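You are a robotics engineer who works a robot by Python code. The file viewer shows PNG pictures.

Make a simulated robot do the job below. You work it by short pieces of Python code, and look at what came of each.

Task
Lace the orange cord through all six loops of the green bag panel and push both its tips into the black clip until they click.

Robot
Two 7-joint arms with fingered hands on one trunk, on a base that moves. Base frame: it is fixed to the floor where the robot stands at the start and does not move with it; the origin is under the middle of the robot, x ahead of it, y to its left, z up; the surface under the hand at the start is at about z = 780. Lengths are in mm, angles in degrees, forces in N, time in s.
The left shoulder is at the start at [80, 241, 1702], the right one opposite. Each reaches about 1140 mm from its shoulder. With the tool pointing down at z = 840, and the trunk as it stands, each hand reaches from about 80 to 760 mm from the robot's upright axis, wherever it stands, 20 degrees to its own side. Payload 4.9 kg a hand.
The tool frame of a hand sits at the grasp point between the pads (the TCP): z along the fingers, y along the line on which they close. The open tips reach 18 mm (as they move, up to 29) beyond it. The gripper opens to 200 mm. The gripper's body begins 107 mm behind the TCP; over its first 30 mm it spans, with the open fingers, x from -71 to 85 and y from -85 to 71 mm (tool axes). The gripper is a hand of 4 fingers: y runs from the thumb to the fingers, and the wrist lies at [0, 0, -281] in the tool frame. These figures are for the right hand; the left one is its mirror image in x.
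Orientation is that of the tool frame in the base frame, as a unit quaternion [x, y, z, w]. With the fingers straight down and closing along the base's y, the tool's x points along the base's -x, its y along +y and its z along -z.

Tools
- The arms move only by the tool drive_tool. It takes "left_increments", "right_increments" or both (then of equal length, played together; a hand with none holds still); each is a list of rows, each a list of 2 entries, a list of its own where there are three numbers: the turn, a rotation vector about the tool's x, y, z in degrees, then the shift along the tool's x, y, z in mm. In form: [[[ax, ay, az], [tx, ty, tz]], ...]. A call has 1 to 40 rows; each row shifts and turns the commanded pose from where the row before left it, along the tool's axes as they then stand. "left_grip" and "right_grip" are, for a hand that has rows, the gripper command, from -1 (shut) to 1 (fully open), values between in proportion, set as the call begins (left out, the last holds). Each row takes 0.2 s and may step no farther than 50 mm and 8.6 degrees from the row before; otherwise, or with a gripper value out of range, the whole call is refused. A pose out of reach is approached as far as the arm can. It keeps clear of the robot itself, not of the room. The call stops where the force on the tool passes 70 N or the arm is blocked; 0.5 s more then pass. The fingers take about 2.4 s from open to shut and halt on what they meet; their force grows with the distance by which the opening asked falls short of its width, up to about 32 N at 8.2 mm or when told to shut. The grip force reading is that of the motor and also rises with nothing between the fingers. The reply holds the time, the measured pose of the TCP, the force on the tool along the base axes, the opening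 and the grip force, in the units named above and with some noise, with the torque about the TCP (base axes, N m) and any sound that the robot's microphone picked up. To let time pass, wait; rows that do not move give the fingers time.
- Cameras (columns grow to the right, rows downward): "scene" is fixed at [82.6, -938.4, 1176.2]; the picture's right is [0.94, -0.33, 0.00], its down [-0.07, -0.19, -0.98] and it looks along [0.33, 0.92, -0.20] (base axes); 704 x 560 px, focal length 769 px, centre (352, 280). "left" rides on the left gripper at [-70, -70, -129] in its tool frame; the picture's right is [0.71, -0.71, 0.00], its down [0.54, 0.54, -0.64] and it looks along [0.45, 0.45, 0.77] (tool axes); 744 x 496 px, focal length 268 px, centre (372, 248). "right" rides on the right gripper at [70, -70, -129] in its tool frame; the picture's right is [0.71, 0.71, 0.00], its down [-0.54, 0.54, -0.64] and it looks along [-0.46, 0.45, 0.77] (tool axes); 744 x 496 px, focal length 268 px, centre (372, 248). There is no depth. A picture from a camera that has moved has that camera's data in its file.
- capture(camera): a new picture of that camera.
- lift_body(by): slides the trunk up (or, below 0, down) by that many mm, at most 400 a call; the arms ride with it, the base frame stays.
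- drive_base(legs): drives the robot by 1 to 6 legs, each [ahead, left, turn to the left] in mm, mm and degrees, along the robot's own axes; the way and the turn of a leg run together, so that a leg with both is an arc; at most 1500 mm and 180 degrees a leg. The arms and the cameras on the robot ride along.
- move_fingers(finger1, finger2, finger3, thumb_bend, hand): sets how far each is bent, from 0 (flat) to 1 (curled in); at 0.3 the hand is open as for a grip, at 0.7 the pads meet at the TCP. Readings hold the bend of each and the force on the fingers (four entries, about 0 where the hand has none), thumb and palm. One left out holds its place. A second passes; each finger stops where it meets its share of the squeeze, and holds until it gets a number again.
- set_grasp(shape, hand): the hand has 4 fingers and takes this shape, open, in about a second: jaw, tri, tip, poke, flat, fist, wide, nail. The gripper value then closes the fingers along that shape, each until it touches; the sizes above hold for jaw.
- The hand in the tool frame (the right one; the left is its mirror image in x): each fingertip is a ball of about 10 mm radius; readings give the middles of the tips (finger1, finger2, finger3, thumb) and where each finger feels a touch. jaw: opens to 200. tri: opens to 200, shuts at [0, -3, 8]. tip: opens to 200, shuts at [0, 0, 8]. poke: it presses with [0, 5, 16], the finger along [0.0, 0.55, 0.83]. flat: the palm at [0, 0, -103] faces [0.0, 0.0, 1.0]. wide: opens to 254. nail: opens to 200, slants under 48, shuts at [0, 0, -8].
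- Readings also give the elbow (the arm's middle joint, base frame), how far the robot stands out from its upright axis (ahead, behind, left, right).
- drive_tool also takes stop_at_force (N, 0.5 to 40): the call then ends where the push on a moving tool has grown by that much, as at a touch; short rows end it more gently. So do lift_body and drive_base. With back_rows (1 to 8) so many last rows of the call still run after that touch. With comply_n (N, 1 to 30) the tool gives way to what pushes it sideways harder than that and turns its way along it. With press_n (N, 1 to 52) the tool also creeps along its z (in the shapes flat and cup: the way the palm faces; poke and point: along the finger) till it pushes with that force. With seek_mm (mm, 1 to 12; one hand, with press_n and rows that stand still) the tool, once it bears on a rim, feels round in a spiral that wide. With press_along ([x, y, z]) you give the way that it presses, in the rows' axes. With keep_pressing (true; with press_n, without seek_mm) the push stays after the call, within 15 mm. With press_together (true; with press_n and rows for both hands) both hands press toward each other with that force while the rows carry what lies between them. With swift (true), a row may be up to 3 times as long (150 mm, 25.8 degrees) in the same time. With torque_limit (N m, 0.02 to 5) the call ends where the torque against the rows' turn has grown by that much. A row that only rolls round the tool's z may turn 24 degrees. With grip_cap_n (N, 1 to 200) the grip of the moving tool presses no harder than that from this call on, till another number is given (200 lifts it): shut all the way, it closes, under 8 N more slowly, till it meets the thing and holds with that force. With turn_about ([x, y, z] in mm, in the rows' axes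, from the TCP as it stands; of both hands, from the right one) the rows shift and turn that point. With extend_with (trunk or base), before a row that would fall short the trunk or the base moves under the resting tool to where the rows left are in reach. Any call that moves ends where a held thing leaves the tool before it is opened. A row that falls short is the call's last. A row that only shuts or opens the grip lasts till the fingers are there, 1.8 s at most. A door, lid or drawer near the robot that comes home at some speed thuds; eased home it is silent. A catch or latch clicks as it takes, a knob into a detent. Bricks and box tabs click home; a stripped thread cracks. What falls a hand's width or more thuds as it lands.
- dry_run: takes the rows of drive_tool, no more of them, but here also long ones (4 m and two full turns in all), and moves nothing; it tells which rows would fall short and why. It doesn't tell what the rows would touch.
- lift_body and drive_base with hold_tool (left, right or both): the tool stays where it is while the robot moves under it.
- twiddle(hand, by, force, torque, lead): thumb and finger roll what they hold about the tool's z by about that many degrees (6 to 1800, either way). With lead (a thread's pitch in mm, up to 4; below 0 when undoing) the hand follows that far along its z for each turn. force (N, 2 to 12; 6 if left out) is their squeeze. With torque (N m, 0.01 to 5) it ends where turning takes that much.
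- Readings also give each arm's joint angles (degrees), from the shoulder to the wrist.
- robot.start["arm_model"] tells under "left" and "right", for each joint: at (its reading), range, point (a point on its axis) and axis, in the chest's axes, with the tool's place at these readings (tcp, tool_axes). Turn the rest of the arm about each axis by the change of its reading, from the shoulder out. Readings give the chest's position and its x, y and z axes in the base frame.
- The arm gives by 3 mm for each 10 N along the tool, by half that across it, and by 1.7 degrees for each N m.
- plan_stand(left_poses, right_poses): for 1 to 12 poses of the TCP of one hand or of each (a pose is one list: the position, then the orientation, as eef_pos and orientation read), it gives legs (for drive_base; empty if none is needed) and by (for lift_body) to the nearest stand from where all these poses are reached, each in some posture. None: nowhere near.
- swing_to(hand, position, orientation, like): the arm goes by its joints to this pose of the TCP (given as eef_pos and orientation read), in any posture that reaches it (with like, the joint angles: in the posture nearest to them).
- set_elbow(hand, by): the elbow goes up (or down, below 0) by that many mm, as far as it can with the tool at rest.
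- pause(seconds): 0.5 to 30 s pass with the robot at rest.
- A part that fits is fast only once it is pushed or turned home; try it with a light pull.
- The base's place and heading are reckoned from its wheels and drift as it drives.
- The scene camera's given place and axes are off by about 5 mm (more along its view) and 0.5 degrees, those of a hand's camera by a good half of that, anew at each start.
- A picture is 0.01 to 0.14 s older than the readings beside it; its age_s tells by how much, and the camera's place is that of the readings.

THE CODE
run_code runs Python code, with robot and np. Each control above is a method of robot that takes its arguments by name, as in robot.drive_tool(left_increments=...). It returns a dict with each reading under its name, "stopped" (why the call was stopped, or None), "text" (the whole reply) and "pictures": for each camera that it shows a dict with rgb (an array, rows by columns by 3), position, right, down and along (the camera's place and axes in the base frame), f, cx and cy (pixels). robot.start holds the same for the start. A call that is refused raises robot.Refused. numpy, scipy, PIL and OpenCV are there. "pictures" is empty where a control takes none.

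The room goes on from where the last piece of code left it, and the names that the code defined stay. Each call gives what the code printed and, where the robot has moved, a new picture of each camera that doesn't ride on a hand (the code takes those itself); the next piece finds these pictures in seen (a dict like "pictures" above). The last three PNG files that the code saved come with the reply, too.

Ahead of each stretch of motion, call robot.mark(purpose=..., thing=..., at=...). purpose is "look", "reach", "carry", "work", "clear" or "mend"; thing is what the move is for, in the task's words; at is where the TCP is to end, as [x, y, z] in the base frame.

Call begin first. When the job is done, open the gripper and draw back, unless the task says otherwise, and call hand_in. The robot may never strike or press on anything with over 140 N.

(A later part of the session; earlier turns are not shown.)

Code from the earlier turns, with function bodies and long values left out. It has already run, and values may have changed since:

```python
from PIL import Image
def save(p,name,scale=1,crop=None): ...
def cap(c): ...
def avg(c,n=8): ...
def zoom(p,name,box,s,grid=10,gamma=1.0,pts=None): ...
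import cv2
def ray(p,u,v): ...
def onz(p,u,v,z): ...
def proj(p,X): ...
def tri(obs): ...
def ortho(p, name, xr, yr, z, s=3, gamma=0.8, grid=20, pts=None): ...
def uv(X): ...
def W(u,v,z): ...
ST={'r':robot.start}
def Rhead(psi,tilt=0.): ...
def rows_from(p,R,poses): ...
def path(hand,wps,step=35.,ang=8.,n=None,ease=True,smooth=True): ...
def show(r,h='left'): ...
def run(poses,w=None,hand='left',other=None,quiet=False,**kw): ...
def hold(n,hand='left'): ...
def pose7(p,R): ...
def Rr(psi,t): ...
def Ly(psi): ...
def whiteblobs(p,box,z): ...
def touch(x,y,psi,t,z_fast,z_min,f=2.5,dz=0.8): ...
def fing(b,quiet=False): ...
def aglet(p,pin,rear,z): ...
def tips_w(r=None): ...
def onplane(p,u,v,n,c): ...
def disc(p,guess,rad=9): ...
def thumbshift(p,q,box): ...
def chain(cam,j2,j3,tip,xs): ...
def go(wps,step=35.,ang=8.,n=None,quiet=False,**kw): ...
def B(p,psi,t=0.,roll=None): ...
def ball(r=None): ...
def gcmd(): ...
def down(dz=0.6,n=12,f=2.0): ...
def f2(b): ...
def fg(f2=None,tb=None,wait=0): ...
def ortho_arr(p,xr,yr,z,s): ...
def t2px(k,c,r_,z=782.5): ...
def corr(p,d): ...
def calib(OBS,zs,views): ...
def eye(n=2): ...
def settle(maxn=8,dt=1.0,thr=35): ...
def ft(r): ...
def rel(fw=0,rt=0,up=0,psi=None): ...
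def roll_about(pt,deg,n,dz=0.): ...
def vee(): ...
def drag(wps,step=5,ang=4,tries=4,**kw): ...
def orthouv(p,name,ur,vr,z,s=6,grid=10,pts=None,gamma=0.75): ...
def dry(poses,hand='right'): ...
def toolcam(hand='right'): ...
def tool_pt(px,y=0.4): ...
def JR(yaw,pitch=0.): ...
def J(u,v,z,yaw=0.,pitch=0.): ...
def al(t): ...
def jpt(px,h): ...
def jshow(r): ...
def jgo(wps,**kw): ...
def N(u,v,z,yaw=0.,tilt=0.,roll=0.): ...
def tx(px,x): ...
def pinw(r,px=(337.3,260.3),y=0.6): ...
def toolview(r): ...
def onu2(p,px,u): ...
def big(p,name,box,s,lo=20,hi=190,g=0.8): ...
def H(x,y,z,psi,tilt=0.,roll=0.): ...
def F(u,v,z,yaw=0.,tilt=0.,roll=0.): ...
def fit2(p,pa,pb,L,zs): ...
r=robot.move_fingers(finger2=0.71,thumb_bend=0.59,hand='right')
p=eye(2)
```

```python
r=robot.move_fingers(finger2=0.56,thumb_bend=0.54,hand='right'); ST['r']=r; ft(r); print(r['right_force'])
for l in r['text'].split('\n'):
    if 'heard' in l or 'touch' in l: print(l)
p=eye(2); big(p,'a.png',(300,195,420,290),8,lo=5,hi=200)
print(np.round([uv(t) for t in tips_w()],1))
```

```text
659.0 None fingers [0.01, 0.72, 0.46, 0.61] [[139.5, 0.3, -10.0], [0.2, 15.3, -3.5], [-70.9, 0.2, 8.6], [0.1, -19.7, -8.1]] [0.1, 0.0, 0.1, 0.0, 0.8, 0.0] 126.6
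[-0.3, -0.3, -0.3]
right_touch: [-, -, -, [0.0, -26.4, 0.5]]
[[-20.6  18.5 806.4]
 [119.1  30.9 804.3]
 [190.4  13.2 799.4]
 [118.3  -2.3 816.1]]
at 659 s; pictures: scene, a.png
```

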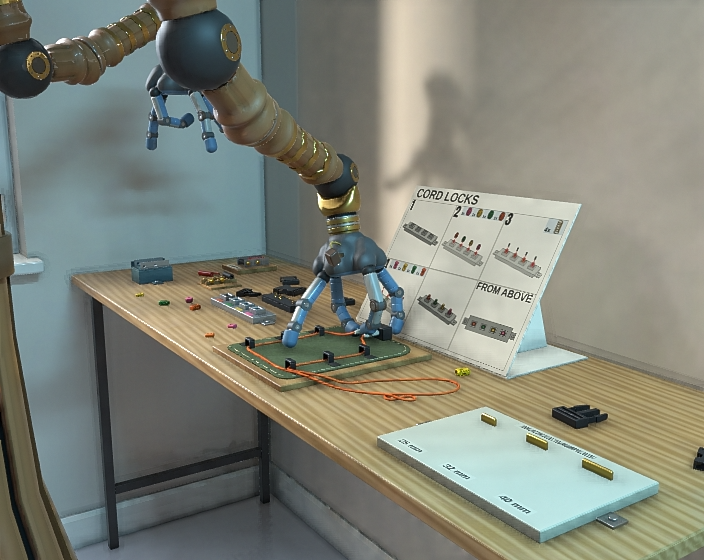

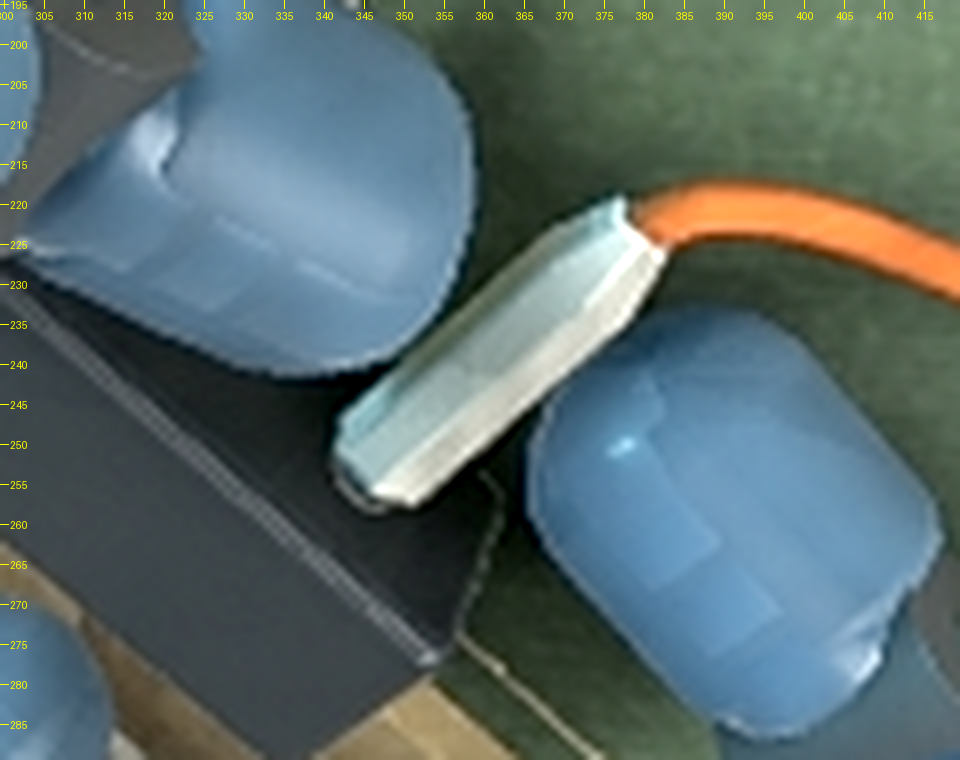

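```python
robot.mark(purpose='clear',thing='draw the hand back from the clip',at=W(-10,20,1000).tolist())
r=go([N(119.3,17.3,811,0,2.8,12),N(117,20,832,0,2.5,10),N(100,22,865,-3,2,6)],step=7,ang=3)
p=eye(3); save(p,'a.png'); big(p,'b.png',(290,130,450,270),6,lo=5,hi=200)
```

```text
t 661.7 stopped None pos [517.0, 315.0, 866.8] uv [ 97.7  21.5 866.8] head -169.1 z [  6.  -10.5 -99.3]
  F [-0.1, -0.7, -0.1] T [-0.02, -0.01, 0.02] w 129.6 gf 0.0 ff [0.1, 0.0, 0.0, 0.0, 0.0, 0.0]
  tips [[139.5, 0.3, -10.0], [0.0, 39.1, 6.9], [-70.9, 0.2, 8.6], [-0.3, -36.3, -4.4]] q [19.7, 2.9, -30.5, 77.8, -5.3, -81.3, -60.8]
  | right joints allow a turn about the tool's z of: [230.0, -110.0]
  ball [517.  315.  866.8] uv [ 97.7  21.5 866.8] bend [0.01, 0.59, 0.46, 0.53]
at 662 s; pictures: scene, a.png, b.png
```

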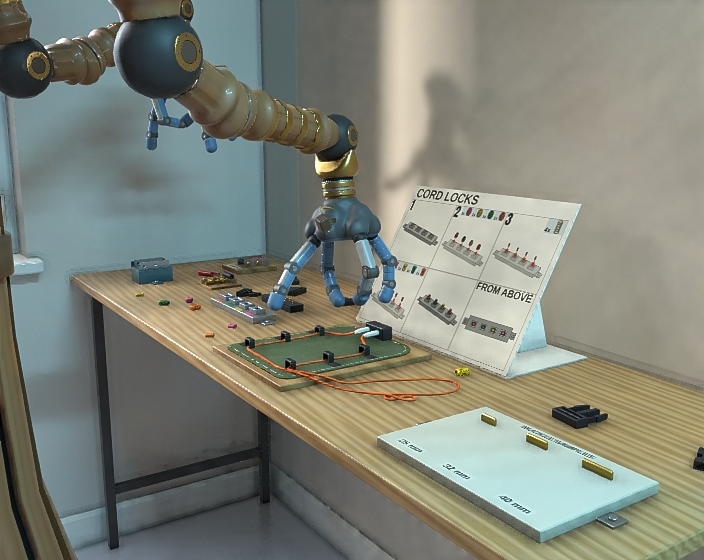

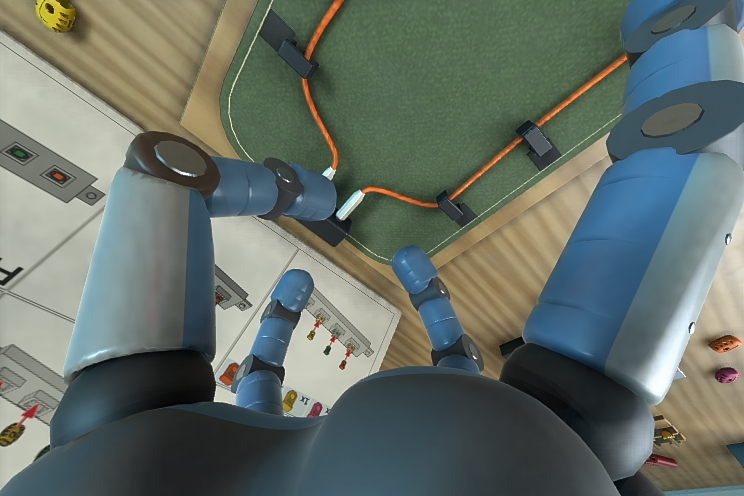

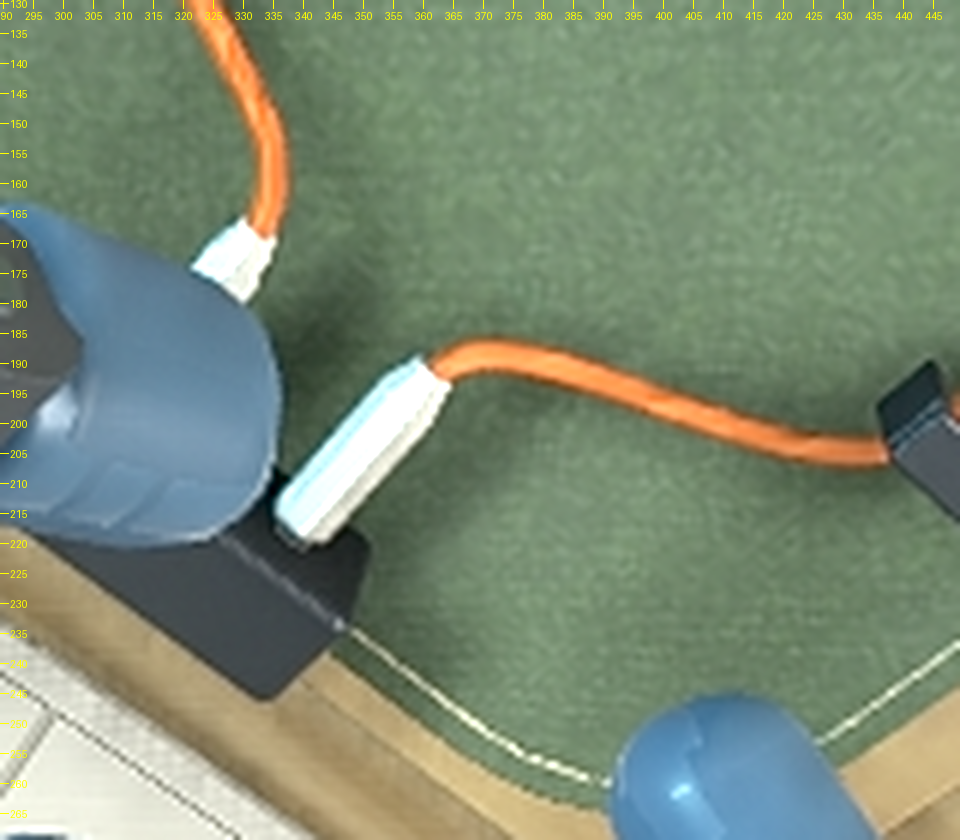

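```python
wps=[N(55,20,905,-6,1,2),N(-20,10,990,-10,0,0)]
dry(path('right',wps,22,4))
r=go(wps,step=22,ang=4,w=200,grip_cap_n=200)
p=eye(4); save(p,'a.png')
orthouv(p,'b.png',(-130,185),(-190,135),799,s=3.2,grid=20)
ps=avg('scene',6); big(ps,'c.png',(215,305,495,420),3.8,lo=0,hi=255,g=0.9)
```

```text
every row is in reach
right fingertips at the last pose, as now bent (base frame): [[264.0, 266.0, 1001.0], [401.0, 314.0, 985.0], [475.0, 280.0, 984.0], [406.0, 240.0, 996.0]]
t 664.5 stopped None pos [403.7, 275.2, 991.9] uv [-21.9  10.7 991.9] head -176.0 z [   0.6   -0.2 -100. ]
  F [-0.2, -0.2, 0.9] T [0.01, 0.02, -0.01] w 198.2 gf 0.1 ff [0.0, 0.1, 0.1, 0.1, 0.1, 0.1]
  tips [[146.1, 0.4, -12.7], [-0.6, 111.0, 7.5], [-146.4, 0.4, -12.7], [-0.1, -109.1, 8.2]] q [17.9, -16.1, -21.3, 112.3, -6.1, -96.7, -63.8]
  | right joints allow a turn about the tool's z of: [10.0, -120.0]
  ball [403.7 275.2 991.9] uv [-21.9  10.7 991.9] bend [0.0, 0.3, 0.0, 0.31]
at 664 s; pictures: scene, a.png, b.png, c.png
```

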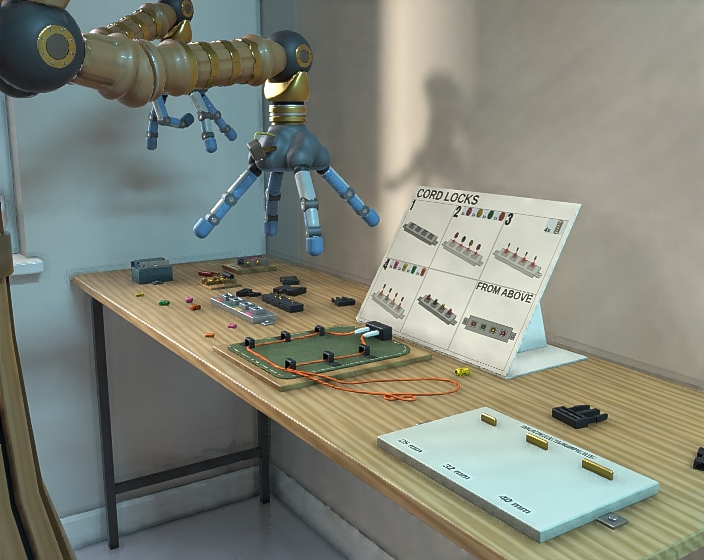

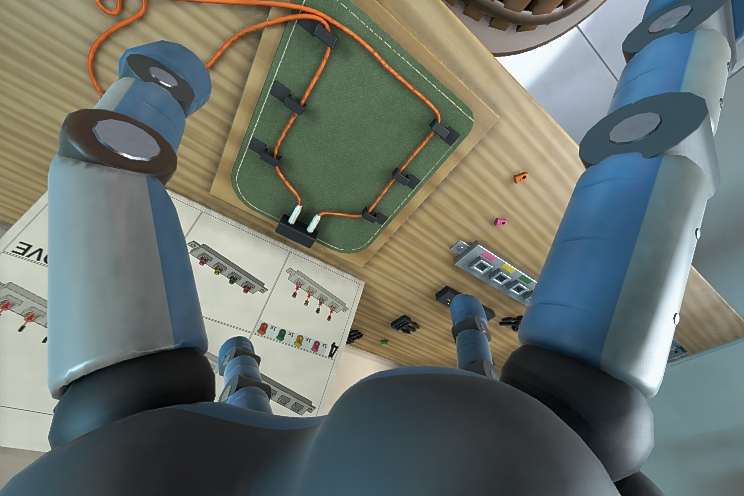

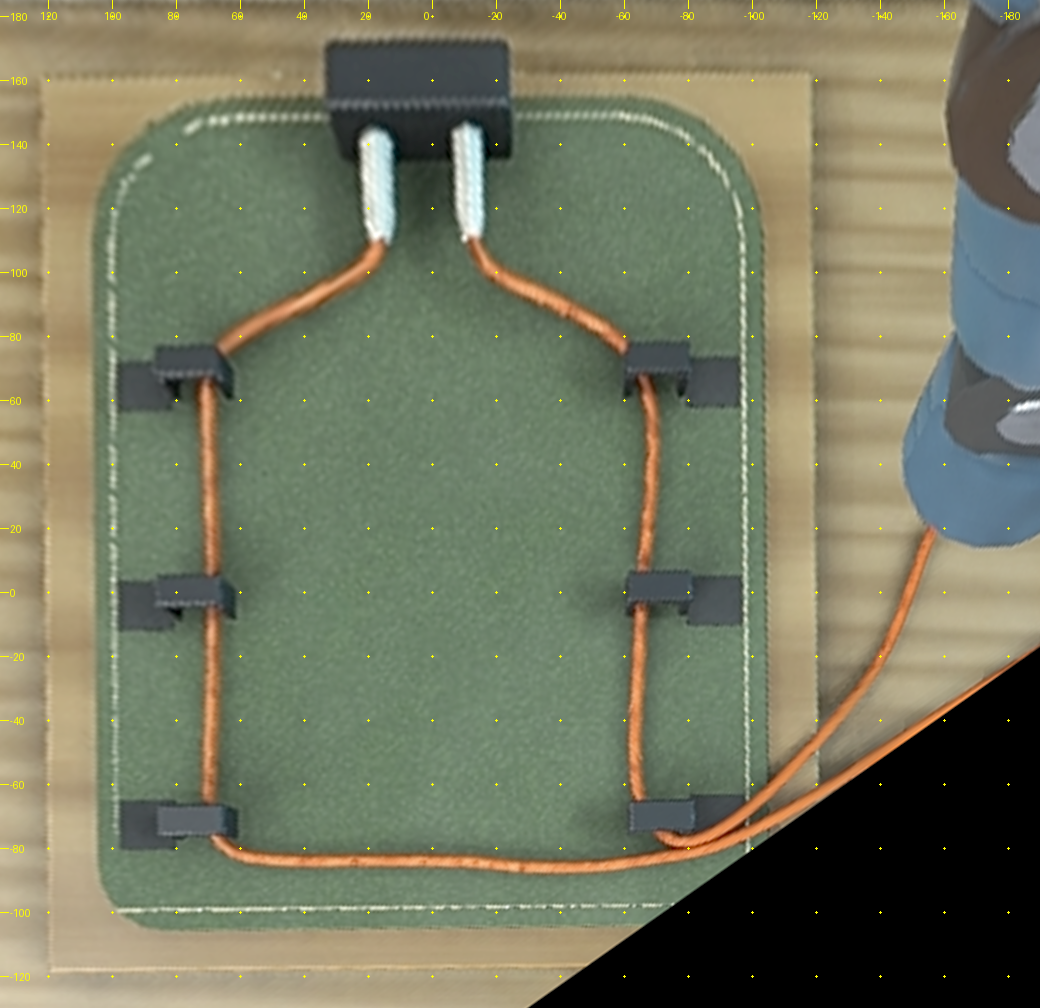

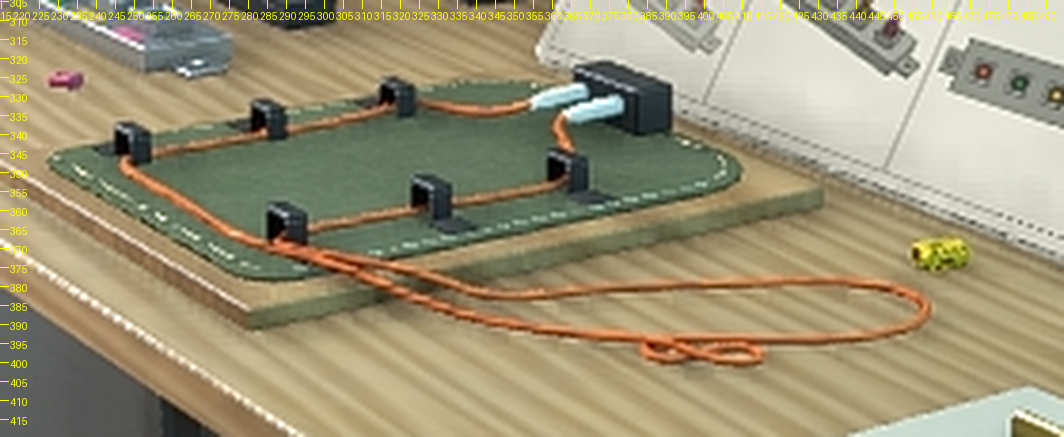

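```python
a0=np.asarray(robot.start['pictures']['scene']['rgb']).astype(np.uint8); a1=np.asarray(ps['rgb']).astype(np.uint8)
im=np.concatenate([a0[170:560,60:704],a1[170:560,60:704]],0)
Image.fromarray(cv2.resize(im,None,fx=1.6,fy=1.6,interpolation=cv2.INTER_CUBIC)).save('a.png')
print({k:r[k] for k in r if k.startswith('left_') and k in ('left_eef_pos','left_width','left_shape','left_bend','left_finger forces')})
```

```text
{'left_eef_pos': [292.9, 811.6, 1125.1], 'left_width': 167.6, 'left_shape': 'fingers', 'left_bend': [0.0, 0.3, 1.0, 0.32], 'left_finger forces': [0.1, 0.0, 0.0, 0.1, 0.0, 0.0]}
at 664 s; pictures: a.png
```

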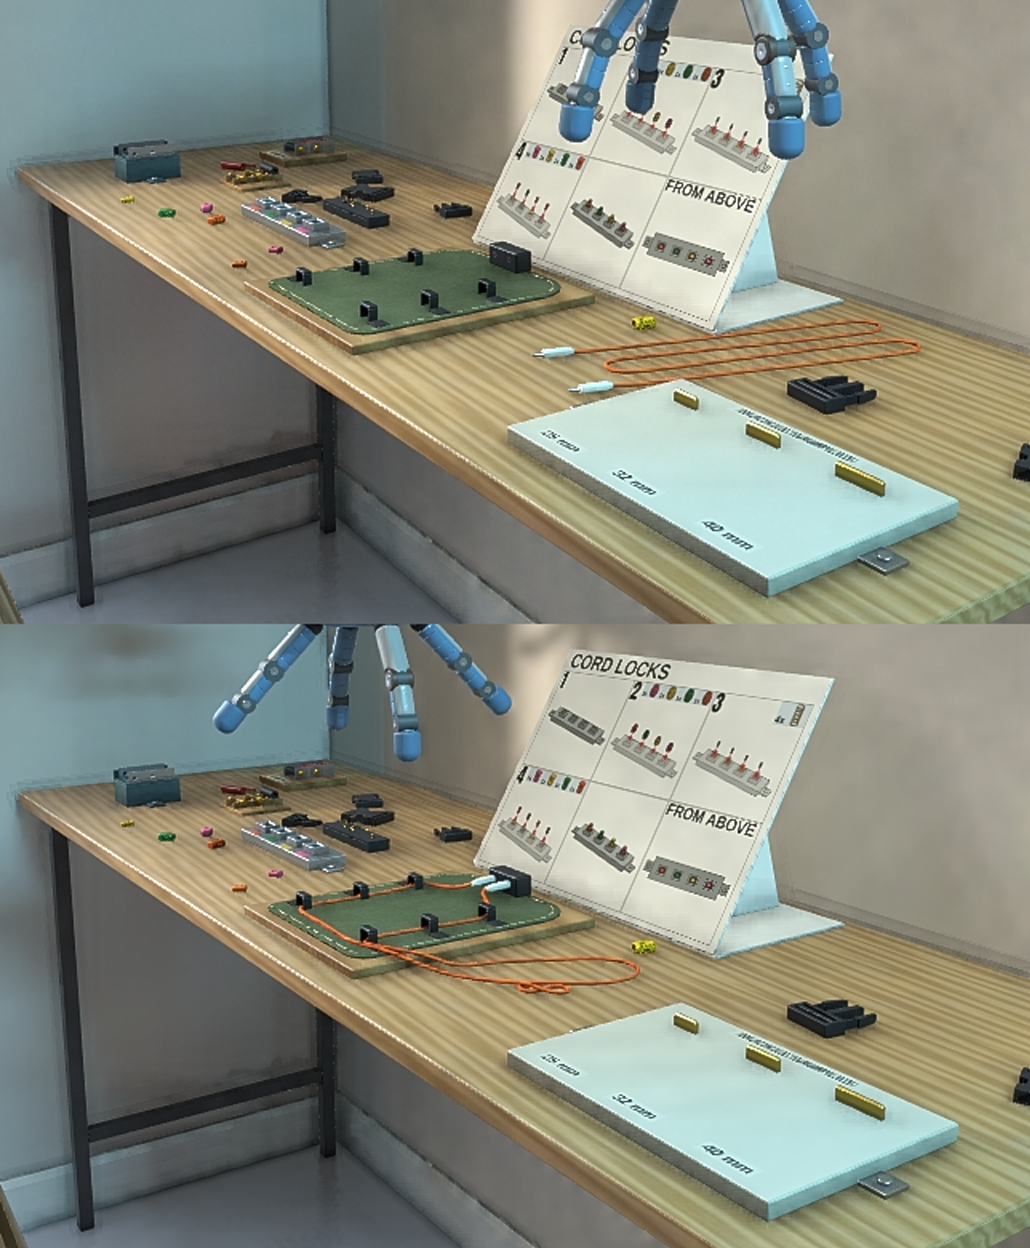

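Request:
hand_in()

```text
Handed in.
```

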